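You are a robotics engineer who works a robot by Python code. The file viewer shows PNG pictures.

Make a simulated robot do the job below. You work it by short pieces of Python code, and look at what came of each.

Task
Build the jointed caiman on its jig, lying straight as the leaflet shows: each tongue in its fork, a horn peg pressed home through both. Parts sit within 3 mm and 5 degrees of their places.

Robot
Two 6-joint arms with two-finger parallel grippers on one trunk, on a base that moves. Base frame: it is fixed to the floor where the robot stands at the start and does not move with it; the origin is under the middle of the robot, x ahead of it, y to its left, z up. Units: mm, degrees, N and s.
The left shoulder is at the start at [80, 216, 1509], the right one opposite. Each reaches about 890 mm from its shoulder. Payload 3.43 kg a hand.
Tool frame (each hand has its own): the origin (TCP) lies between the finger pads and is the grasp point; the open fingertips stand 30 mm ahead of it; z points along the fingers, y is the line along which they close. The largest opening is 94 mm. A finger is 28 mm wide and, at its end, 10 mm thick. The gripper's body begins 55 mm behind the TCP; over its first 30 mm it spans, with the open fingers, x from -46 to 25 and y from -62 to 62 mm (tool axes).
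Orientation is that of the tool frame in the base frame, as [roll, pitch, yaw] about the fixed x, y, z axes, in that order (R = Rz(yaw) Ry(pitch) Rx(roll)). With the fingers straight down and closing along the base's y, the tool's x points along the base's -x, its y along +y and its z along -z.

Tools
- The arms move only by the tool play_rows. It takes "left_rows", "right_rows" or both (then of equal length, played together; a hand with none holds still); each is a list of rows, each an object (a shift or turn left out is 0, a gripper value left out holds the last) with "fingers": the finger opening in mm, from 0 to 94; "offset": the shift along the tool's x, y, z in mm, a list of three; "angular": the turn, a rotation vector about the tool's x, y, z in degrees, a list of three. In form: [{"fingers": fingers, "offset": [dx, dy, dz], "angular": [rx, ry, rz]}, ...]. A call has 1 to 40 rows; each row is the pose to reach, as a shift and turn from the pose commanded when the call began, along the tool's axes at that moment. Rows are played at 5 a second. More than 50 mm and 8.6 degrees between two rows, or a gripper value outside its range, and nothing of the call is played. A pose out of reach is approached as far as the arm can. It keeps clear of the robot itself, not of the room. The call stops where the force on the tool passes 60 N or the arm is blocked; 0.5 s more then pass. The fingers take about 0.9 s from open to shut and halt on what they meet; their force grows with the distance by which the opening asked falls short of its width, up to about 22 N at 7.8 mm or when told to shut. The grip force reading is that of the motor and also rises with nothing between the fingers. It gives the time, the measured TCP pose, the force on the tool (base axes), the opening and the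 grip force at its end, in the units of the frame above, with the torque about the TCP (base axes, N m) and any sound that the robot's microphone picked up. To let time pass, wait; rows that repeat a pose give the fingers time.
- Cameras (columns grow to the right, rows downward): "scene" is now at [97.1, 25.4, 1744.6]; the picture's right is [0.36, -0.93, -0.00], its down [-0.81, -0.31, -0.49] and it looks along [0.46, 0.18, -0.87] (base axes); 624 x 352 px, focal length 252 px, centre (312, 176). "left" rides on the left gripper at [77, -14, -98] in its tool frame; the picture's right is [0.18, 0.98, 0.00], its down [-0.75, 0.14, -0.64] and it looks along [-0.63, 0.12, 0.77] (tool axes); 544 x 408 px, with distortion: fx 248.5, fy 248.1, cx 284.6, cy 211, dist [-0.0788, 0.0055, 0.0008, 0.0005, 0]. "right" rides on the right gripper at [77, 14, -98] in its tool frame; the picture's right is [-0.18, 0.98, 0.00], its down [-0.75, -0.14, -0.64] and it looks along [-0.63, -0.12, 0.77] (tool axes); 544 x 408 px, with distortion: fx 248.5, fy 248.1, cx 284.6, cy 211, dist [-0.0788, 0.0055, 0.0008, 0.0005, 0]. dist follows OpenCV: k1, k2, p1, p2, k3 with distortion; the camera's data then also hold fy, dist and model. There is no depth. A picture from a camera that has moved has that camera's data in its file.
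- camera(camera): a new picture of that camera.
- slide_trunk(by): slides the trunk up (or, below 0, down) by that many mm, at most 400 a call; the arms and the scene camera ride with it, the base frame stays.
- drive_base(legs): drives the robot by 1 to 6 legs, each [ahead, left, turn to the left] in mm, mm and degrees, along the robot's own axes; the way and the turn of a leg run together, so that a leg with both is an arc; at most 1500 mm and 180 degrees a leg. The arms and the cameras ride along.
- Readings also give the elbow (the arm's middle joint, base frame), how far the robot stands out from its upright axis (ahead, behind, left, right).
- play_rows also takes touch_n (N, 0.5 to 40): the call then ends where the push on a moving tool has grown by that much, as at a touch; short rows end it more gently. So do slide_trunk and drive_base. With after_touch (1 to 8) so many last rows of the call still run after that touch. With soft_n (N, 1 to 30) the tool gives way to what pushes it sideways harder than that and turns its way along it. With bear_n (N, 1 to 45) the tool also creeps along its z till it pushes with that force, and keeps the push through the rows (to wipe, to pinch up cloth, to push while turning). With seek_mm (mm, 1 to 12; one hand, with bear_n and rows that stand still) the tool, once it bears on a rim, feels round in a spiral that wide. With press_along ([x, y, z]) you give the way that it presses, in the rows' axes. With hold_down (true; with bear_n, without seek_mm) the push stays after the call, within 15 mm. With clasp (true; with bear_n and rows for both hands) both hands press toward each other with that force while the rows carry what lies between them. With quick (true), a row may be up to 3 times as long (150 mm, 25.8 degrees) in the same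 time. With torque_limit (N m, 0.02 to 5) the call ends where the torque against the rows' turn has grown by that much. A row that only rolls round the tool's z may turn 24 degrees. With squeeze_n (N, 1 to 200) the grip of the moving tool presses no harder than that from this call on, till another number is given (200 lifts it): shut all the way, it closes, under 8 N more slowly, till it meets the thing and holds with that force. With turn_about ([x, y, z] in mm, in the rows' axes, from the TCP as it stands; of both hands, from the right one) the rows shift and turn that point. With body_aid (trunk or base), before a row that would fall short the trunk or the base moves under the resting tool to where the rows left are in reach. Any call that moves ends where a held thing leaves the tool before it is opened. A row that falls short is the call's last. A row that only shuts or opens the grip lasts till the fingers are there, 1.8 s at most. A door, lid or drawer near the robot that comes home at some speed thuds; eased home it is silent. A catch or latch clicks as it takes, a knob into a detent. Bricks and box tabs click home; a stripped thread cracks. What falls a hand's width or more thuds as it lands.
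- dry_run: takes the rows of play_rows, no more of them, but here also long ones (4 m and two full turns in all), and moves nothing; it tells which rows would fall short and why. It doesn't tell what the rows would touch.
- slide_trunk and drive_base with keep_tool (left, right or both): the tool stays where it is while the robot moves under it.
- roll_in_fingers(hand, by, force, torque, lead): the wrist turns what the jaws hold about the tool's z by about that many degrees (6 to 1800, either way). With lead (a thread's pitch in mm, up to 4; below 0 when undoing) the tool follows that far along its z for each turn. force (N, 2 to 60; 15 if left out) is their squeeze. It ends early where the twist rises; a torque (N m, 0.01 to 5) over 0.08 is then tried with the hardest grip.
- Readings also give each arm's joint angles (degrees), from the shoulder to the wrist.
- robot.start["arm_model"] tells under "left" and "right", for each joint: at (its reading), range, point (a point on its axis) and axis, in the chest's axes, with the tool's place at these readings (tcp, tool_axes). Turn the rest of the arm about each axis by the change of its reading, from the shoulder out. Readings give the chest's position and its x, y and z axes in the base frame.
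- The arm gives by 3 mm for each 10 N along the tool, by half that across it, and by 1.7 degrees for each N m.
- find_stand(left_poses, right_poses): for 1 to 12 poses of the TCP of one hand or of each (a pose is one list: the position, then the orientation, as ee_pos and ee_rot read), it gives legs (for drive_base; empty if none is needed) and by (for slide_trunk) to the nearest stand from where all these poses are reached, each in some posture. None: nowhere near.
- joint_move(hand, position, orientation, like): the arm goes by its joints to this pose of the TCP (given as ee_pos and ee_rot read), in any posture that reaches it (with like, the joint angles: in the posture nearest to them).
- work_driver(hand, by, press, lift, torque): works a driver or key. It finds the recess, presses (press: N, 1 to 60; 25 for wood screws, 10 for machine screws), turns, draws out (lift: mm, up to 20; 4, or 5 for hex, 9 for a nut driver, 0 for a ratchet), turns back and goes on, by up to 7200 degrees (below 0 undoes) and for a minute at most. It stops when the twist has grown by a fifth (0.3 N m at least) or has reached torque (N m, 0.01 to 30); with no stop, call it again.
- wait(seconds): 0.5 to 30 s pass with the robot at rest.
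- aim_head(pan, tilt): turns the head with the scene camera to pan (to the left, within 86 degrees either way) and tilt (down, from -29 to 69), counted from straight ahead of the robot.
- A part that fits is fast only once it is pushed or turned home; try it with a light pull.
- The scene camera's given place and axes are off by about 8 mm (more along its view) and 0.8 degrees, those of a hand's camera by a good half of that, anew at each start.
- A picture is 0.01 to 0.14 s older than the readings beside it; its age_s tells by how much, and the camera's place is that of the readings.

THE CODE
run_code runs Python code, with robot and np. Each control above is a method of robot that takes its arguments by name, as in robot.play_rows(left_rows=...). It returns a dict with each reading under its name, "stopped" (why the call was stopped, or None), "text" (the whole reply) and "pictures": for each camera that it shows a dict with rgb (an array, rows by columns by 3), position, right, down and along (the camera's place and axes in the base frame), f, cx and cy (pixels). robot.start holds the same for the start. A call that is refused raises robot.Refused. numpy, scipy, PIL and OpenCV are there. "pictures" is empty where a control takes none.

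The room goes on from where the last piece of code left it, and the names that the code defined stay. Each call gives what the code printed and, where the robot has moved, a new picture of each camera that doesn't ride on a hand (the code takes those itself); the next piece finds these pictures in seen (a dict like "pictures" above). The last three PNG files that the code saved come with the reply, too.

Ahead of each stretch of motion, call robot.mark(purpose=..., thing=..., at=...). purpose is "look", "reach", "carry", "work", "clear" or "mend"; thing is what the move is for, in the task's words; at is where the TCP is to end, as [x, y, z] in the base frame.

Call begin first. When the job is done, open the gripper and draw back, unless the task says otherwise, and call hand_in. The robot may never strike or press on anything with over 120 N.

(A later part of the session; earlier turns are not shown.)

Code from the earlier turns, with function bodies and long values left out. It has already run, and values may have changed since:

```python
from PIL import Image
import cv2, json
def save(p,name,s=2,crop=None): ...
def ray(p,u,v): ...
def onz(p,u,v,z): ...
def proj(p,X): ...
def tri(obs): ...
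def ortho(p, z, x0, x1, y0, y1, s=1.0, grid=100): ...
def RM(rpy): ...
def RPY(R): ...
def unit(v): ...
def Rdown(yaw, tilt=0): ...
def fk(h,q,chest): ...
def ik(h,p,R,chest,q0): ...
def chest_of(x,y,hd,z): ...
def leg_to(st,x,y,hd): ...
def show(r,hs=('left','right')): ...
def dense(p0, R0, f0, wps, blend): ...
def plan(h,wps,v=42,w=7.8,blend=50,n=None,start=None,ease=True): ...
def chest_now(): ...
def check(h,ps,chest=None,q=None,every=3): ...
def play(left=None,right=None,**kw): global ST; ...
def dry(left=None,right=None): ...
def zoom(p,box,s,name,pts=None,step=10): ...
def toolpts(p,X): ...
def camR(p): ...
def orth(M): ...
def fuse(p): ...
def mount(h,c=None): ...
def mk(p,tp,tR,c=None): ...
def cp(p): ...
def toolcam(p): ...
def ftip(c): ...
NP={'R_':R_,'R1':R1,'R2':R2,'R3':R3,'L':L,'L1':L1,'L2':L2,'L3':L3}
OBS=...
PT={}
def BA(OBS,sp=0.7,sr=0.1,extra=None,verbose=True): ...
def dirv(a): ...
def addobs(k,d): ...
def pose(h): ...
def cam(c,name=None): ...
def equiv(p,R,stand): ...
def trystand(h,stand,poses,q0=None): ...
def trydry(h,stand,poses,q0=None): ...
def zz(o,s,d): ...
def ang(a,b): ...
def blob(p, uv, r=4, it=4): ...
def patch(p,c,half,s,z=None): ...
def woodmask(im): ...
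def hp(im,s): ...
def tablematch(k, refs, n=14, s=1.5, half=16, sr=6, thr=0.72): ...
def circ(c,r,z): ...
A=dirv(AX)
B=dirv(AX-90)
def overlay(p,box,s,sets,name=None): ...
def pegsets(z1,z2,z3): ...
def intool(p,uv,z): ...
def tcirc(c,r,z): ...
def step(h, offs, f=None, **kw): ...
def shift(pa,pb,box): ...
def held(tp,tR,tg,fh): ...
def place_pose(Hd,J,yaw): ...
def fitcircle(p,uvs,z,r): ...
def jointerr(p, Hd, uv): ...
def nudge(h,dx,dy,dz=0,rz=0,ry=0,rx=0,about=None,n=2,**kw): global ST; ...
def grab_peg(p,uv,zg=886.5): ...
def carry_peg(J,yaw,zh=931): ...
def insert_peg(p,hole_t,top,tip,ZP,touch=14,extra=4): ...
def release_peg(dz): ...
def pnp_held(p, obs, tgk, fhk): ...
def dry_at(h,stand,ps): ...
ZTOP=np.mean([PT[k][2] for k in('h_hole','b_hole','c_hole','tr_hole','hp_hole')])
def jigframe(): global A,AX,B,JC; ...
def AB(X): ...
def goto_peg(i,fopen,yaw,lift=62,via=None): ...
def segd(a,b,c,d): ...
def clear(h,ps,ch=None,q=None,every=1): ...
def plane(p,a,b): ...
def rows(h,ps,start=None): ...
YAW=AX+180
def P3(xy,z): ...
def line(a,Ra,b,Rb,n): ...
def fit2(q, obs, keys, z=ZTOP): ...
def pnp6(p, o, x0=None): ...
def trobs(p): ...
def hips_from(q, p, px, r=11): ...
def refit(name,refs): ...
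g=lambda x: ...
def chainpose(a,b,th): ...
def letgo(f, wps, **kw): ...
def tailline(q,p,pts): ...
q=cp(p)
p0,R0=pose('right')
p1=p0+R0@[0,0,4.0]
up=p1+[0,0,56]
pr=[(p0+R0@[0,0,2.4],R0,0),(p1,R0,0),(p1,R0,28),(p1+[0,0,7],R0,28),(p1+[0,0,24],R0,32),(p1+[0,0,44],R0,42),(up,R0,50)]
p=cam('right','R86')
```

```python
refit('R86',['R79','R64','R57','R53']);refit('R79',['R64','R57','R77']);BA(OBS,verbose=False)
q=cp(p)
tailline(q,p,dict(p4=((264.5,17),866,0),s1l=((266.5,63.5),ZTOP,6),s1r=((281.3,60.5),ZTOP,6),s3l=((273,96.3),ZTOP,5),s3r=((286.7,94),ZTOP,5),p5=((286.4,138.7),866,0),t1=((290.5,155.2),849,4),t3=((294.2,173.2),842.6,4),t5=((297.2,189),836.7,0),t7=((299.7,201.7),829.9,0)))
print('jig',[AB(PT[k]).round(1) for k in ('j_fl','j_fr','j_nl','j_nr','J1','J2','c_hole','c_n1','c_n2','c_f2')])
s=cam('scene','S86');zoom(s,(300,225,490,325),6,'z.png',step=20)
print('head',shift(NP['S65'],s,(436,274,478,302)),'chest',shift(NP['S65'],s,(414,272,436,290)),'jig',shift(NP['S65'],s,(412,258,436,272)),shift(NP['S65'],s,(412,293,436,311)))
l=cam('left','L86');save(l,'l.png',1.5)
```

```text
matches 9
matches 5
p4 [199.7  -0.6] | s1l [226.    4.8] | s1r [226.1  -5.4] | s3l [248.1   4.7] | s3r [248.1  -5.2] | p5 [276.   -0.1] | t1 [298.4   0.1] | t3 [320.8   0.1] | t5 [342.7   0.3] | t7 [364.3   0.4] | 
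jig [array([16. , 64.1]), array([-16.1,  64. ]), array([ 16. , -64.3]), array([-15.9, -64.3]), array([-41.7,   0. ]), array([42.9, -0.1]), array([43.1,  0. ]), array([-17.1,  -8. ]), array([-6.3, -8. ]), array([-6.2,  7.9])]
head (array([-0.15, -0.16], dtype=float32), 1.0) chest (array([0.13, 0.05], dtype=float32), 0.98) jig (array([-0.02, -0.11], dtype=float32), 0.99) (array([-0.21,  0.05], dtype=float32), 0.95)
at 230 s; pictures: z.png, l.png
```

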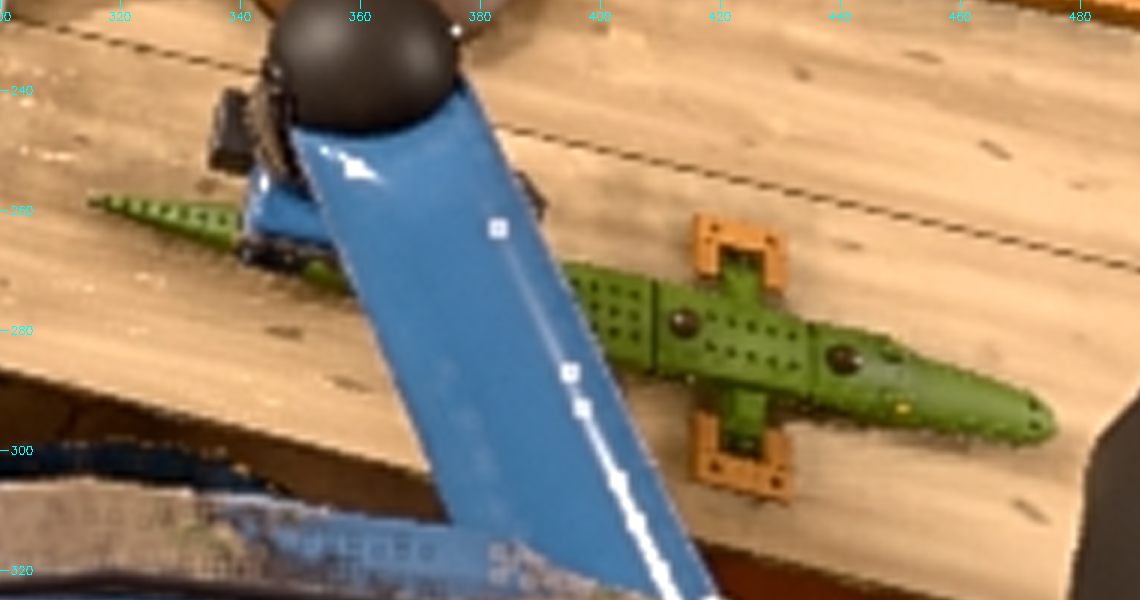

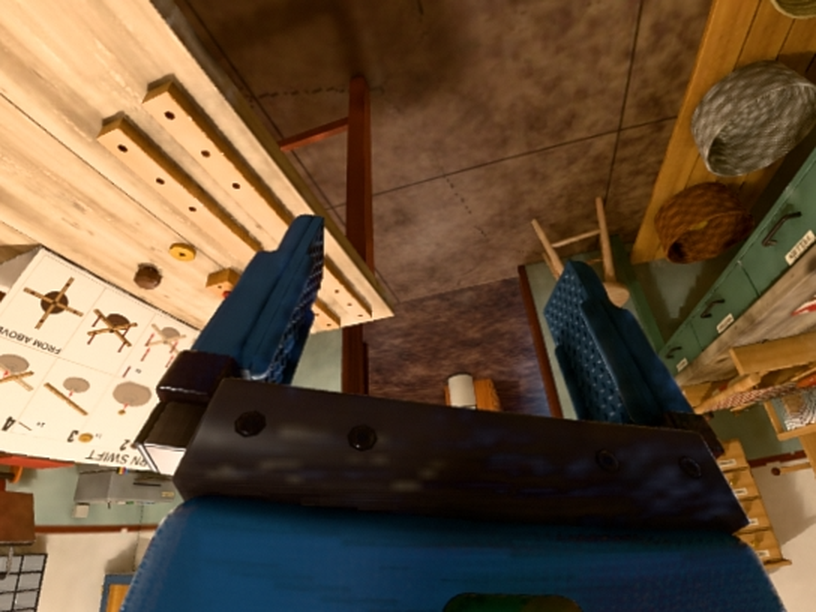

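```python
p0,R0=pose('right')
cands={}
for a,b,z,tilt,via in [(-110,40,1070,-20,(130,90,1020)),(-80,90,1080,-20,(150,110,1030)),(-60,130,1080,-20,(150,110,1030))]:
    E=JC+a*A+b*B;E[2]=z;V=JC+via[0]*A+via[1]*B;V[2]=via[2]
    yaw=YAW+np.degrees(np.arctan2(b,120-a))
    pr=plan('right',[(V,None,80),(E,Rdown(yaw,tilt),94)],v=44,blend=120)
    t=robot.dry_run(right_rows=rows('right',pr))['text'];print(a,b,len(pr),round(yaw),t[:200]);cands[(a,b)]=pr
    clear('right',pr,every=4)
```

```text
-110 40 12 291 right hand would fall short: row 7, 8, 9, 10, 11, 12 (row 7: joint 5 at its end (1 is at the shoulder); short by 22.0 mm and 2.0 degrees; no clear posture reaches the last pose from here; it does with
0 [351. 291. 948.] q [-13. -22.   0. 118.   0. -96. -60.] err 0.0 elbow [ 109.   82. 1155.] leaflet 257/182/181 spindle 164
4 [ 440.  175. 1011.] q [  22.  -15.    0.  124.    0. -109.  -95.] err 0.0 elbow [ 130.  143. 1145.] leaflet 328/283/278 spindle 131
6 [ 457.   95. 1035.] q [  43.  -10.    0.  123.    6. -115. -116.] err 7.9 elbow [ 161.  155. 1142.] leaflet 417/366/357 spindle 187
7 [ 457.   53. 1044.] q [  52.   -8.    0.  122.    8. -115. -126.] err 22.0 elbow [ 173.  154. 1141.] leaflet 445/410/399 spindle 224
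8 [ 457.   12. 1053.] q [  60.   -6.    0.  119.   10. -115. -135.] err 36.9 elbow [ 188.  147. 1141.] leaflet 452/454/441 spindle 262
9 [ 456.  -30. 1062.] q [  66.   -2.    0.  115.   11. -115. -142.] err 52.0 elbow [ 205.  133. 1142.] leaflet 452/498/483 spindle 301
10 [ 455.  -62. 1068.] q [  71.    2.    0.  111.   11. -115. -147.] err 63.1 elbow [ 220.  116. 1144.] leaflet 457/531/515 spindle 331
11 [ 455.  -72. 1070.] q [  72.    3.    0.  110.   11. -115. -149.] err 66.4 elbow [ 225.  111. 1145.] leaflet 459/542/525 spindle 341
-80 90 12 305 right hand would fall short: row 7, 8, 9, 10, 11, 12 (row 7: joint 5 at its end (1 is at the shoulder); short by 37.0 mm and 6.0 degrees; no clear posture reaches the last pose from here; it does with
0 [351. 293. 948.] q [-14. -22.   0. 118.   0. -96. -60.] err 0.0 elbow [ 110.   82. 1155.] leaflet 256/180/179 spindle 164
4 [ 453.  199. 1017.] q [  17.  -12.    0.  123.    0. -111.  -90.] err 0.0 elbow [ 148.  141. 1143.] leaflet 305/258/253 spindle 107
6 [ 480.  126. 1044.] q [  35.   -7.    0.  122.    6. -115. -113.] err 13.1 elbow [ 178.  149. 1141.] leaflet 385/329/324 spindle 153
7 [ 487.   86. 1054.] q [  44.   -5.    0.  120.    8. -115. -125.] err 28.0 elbow [ 189.  147. 1141.] leaflet 420/368/364 spindle 188
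8 [ 491.   46. 1063.] q [  51.   -3.    0.  118.   10. -115. -135.] err 43.2 elbow [ 204.  141. 1141.] leaflet 440/408/404 spindle 224
9 [ 495.    6. 1072.] q [  57.    1.    0.  114.   10. -115. -145.] err 58.8 elbow [ 222.  128. 1143.] leaflet 447/447/444 spindle 261
10 [ 498.  -24. 1078.] q [  61.    4.    0.  110.   10. -115. -152.] err 69.9 elbow [ 238.  114. 1146.] leaflet 450/477/474 spindle 290
11 [ 499.  -33. 1080.] q [  62.    5.    0.  109.   10. -115. -154.] err 73.2 elbow [ 243.  110. 1147.] leaflet 451/486/483 spindle 299
-60 130 12 316 right hand would fall short: row 7, 8, 9, 10, 11, 12 (row 7: joint 5 at its end (1 is at the shoulder); short by 33.0 mm and 7.0 degrees; no clear posture reaches the last pose from here; it does with
0 [352. 292. 949.] q [-13. -22.   0. 118.   0. -96. -60.] err 0.0 elbow [ 110.   83. 1155.] leaflet 256/180/179 spindle 163
4 [ 456.  200. 1018.] q [  17.  -11.    0.  122.    0. -111.  -90.] err 0.0 elbow [ 152.  142. 1143.] leaflet 304/257/252 spindle 104
6 [ 490.  138. 1043.] q [  32.   -6.    0.  120.    5. -115. -113.] err 13.0 elbow [ 187.  148. 1141.] leaflet 370/312/311 spindle 139
7 [ 502.  104. 1053.] q [  39.   -3.    0.  118.    7. -115. -125.] err 27.7 elbow [ 203.  145. 1141.] leaflet 401/344/344 spindle 167
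8 [ 513.   67. 1062.] q [  46.   -0.    0.  114.    9. -115. -137.] err 43.5 elbow [ 221.  137. 1143.] leaflet 424/378/382 spindle 200
9 [ 524.   31. 1071.] q [  51.    4.    0.  110.    9. -115. -148.] err 58.7 elbow [ 243.  124. 1146.] leaflet 437/413/418 spindle 234
10 [ 532.    3. 1078.] q [  54.    8.    0.  105.    8. -115. -157.] err 69.4 elbow [ 263.  111. 1151.] leaflet 442/439/446 spindle 260
11 [ 534.   -6. 1080.] q [  55.    9.    0.  103.    8. -115. -159.] err 72.7 elbow [ 270.  106. 1153.] leaflet 443/447/455 spindle 269
at 230 s; pictures: scene
```

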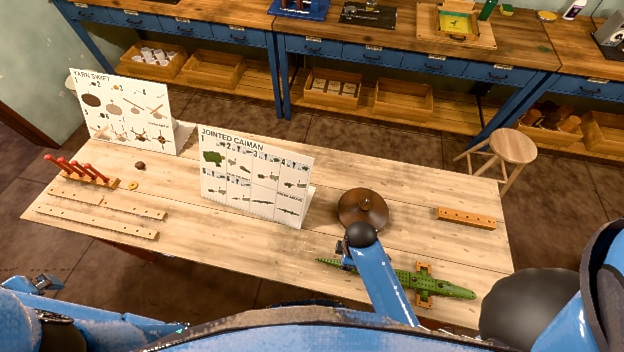

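```python
for a,b,z,tilt,via in [(10,40,1000,0,(150,55,985)),(0,60,1010,0,(150,70,990)),(-20,50,1010,0,(150,70,990)),(10,80,1010,0,(150,70,990))]:
    E=JC+a*A+b*B;E[2]=z;V=JC+via[0]*A+via[1]*B;V[2]=via[2]
    yaw=YAW+np.degrees(np.arctan2(b,150-a))
    pr=plan('right',[(V,None,85),(E,Rdown(yaw,tilt),94)],v=44,blend=120)
    t=robot.dry_run(right_rows=rows('right',pr))['text'];print(a,b,len(pr),round(yaw),t[:200]);cands[(a,b)]=pr
    q=cp(p);Rr=pr[-1][1]@q['tR'].T;qq=dict(q);qq['position']=E+Rr@(q['position']-q['tp'])
    for k in('right','down','along'): qq[k]=Rr@q[k]
    print(proj(qq,[np.r_[(JC+x*A)[:2],866] for x in(-42,43,117,200,276)]).round().tolist())
```

```text
10 40 9 297 right hand would fall short: row 6, 7, 8, 9 (row 6: the arm would meet the robot's body; short by 14.0 mm and 2.0 degrees; no clear posture reaches the last pose from here; it does with the base 71.0 
[[342.0, 55.0], [322.0, 149.0], [310.0, 206.0], [301.0, 252.0], [294.0, 283.0]]
0 60 9 302 every row is in reach
[[362.0, 77.0], [332.0, 160.0], [314.0, 211.0], [298.0, 254.0], [288.0, 283.0]]
-20 50 10 297 every row is in reach
[[343.0, 91.0], [325.0, 171.0], [313.0, 220.0], [303.0, 261.0], [296.0, 288.0]]
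10 80 10 310 every row is in reach
[[388.0, 86.0], [345.0, 163.0], [317.0, 212.0], [294.0, 253.0], [278.0, 281.0]]
at 230 s; pictures: scene
```

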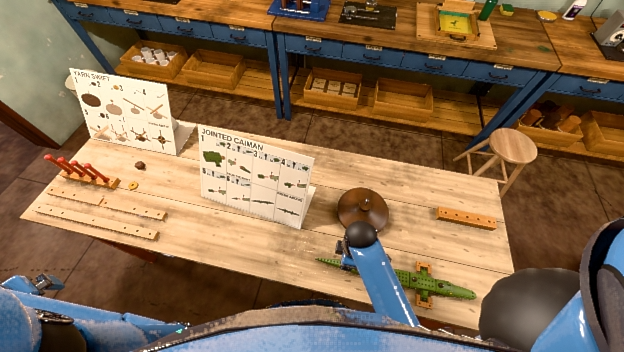

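```python
pr=cands[(-20,50)]
robot.mark(purpose="clear",thing="jointed caiman",at=list(pr[-1][0]))
play(right=pr)
p=cam('right','R87');save(p,'r.png',2)
zoom(p,(250,0,430,250),4,'z2.png',step=20)
s=cam('scene','S87');zoom(s,(300,225,490,325),6,'z.png',step=20)
```

```text
t 232.0 stopped: None base [17.5, 305.0, 27.4] chest z 1505.0
right [448.5, 19.5, 1009.6] [-179.9, 0.0, -63.0] F [0.1, 0.8, -0.7] T [0.01, 0.0, -0.02] open 93.6 grip 0.1 q [53.6, -8.8, 0.0, 119.0, 0.0, -110.0, -143.2] elbow [170.2, 154.8, 1138.3]
>> right joints allow a turn about the tool's z of: [310.0, -20.0]
at 232 s; pictures: scene, r.png, z2.png, z.png
```

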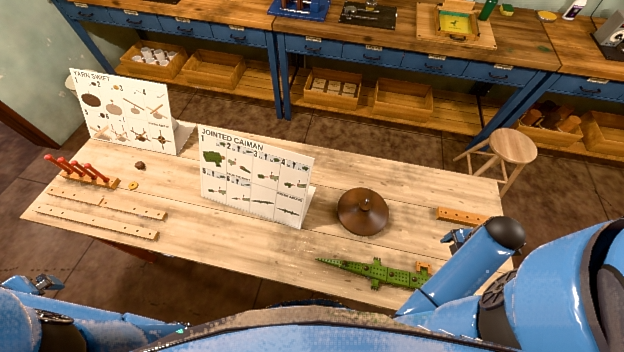

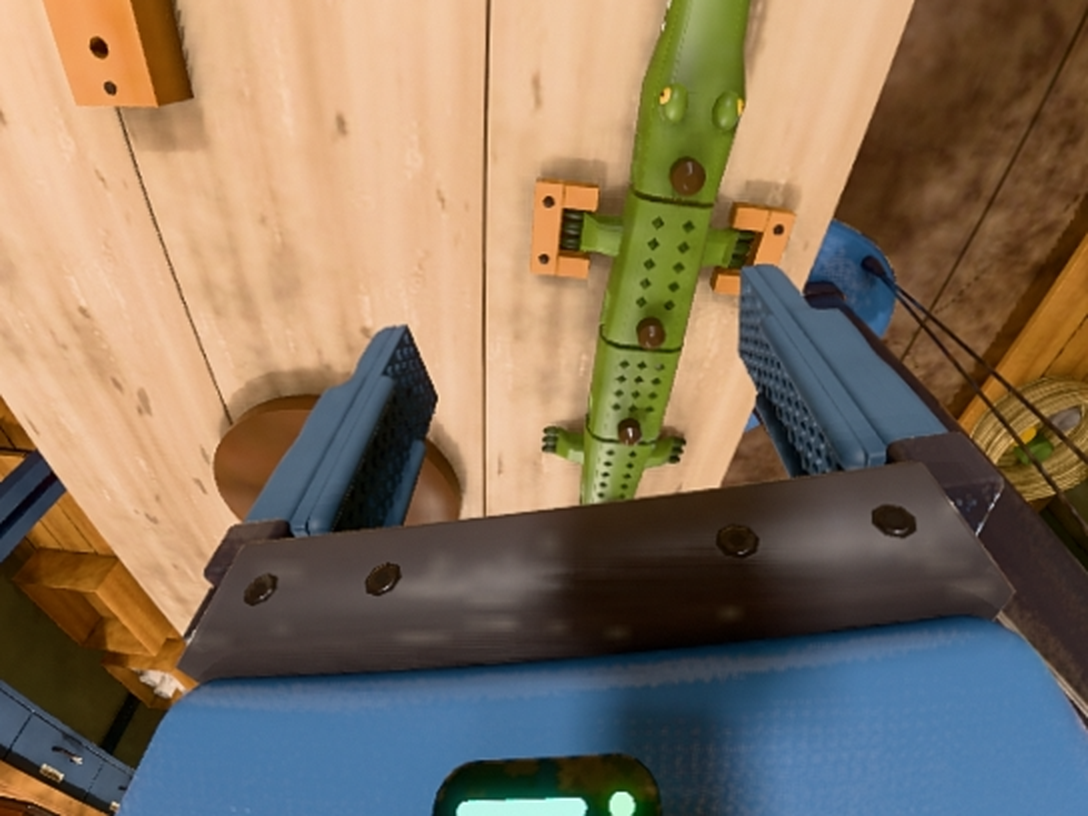

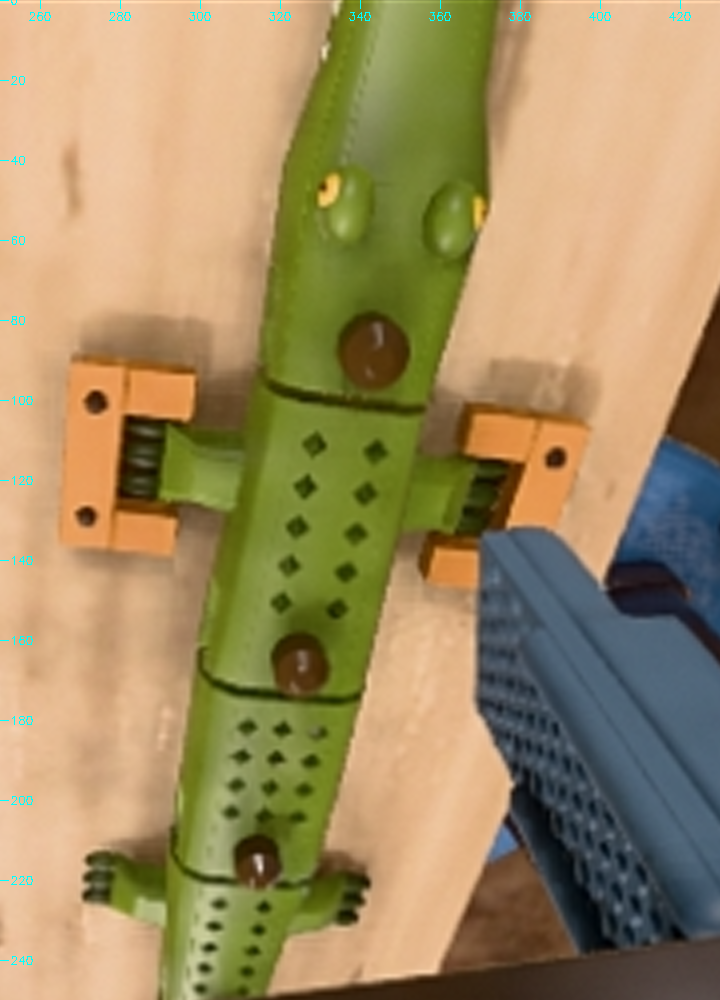

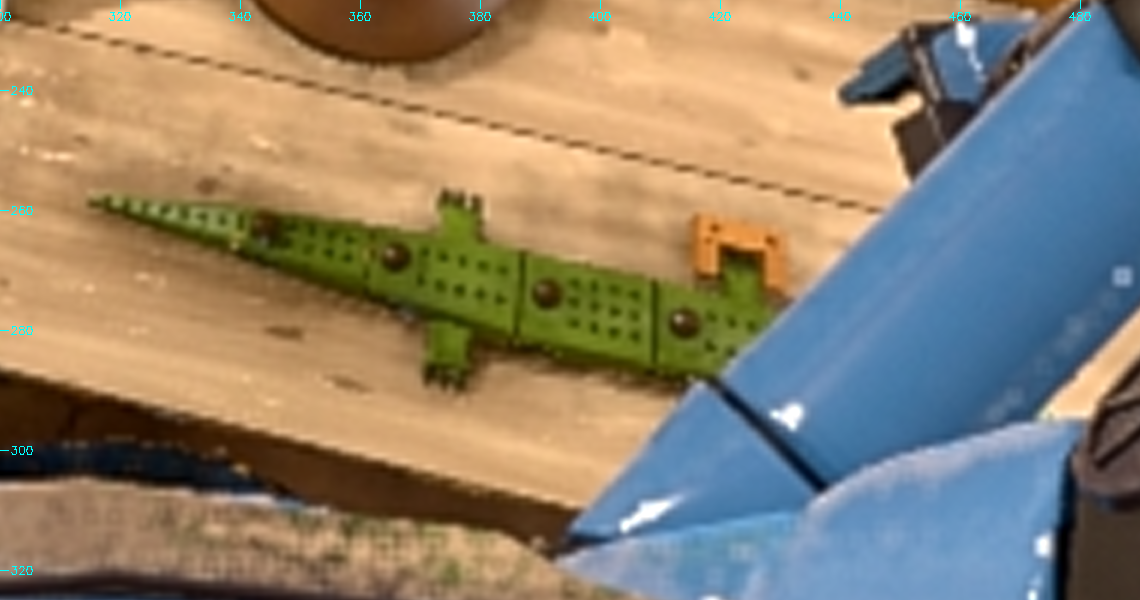

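```python
scr={k:blob(p,uv,r=4) for k,uv in dict(j_fr=(274,100.3),j_fl=(271.7,129),j_nr=(389,114.3)).items()}
addobs('R87',scr);refit('R87',['R64','R53','R44','R39','R33']);BA(OBS,verbose=False)
q=cp(p)
tailline(q,p,{k:(uv,830.9,0) for k,uv in scr.items()})
def mid(a,b,r_=4,z=852.6): return ((AB(onz(q,*blob(p,a,r=r_),z))+AB(onz(q,*blob(p,b,r=r_),z)))/2).round(1)
print('eyes',((AB(onz(q,337.5,51,856))+AB(onz(q,362,54.7,856)))/2).round(1))
print('chest',mid((328.7,111),(344,112.7)),mid((324.3,131.5),(339,133.3)),mid((320.5,150.5),(334.3,152.3)))
print('belly',mid((312,181.7),(329,183),3),mid((311,189),(327.7,190.3),3),mid((309.3,196),(326,197.3),3),mid((308,203),(324.3,204.3),3))
print('hips',mid((304.5,226),(316,226.7),3),mid((302.3,236.7),(313,237.7),2),mid((301.5,242),(312,243),2))
sp=NP['S87'];K=np.array([onz(sp,*blob(sp,uv,r=3),862)[:2] for uv in [(344.2,262.5),(365.7,267.5),(391,273.7),(413.8,278.5)]]+[onz(NP['S86'],*blob(NP['S86'],(440.5,284.5),r=3),862)[:2]])
c=K.mean(0);u,sv,vt=np.linalg.svd(K-c);print('knobs off their line (scene)',((K-c)@vt[1]).round(1))
# view from above in the jig's axes
aa=np.arange(-140,200,1/3);bb=np.arange(90,-90,-1/3);Bg,Ag=np.meshgrid(bb,aa,indexing='ij')
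X=JC[None,:]+Ag.reshape(-1,1)*A+Bg.reshape(-1,1)*B;X[:,2]=ZTOP;uv=proj(q,X).astype(np.float32)
im=np.ascontiguousarray(cv2.remap(p['rgb'],uv[:,0].reshape(Ag.shape),uv[:,1].reshape(Ag.shape),cv2.INTER_CUBIC));cv2.line(im,(0,270),(im.shape[1],270),(255,0,0),1);Image.fromarray(im).save('o.png')
zoom(s,(195,120,325,235),7,'z.png',step=50)
```

```text
matches 25
j_fr [-16.1  63.9] | j_fl [15.8 64.1] | j_nr [-16.  -64.4] | 
eyes [-71.8   0.6]
chest [-17.6   0.1] [4.4 0.1] [27.3  0.1]
belly [68. -1.] [78.7 -0.7] [89.8 -0.9] [101.2  -0.7]
hips [141.5  -0.7] [163.4  -0.6] [174.3  -0.4]
knobs off their line (scene) [-0.3 -0.2  0.8  0.4 -0.6]
at 232 s; pictures: o.png, z.png
```

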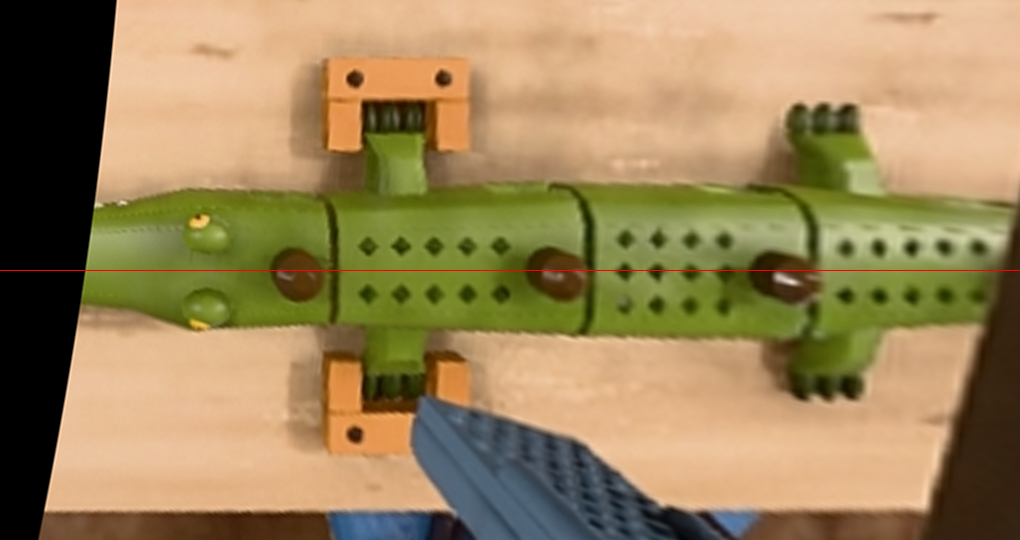

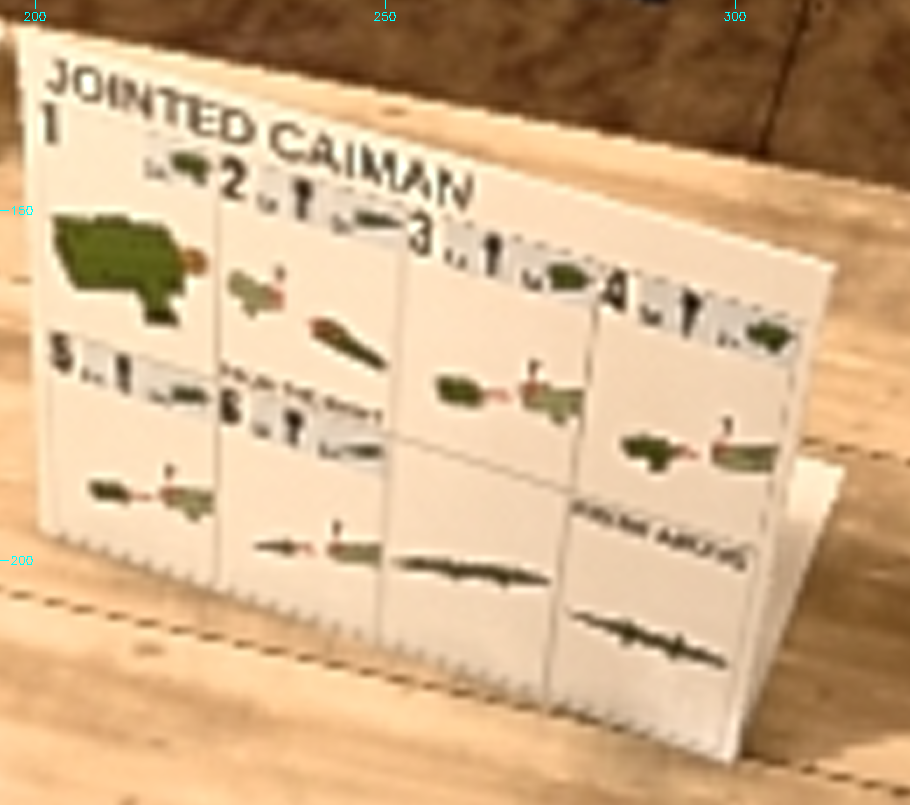

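Request:
hand_in()

```text
Handed in.
```

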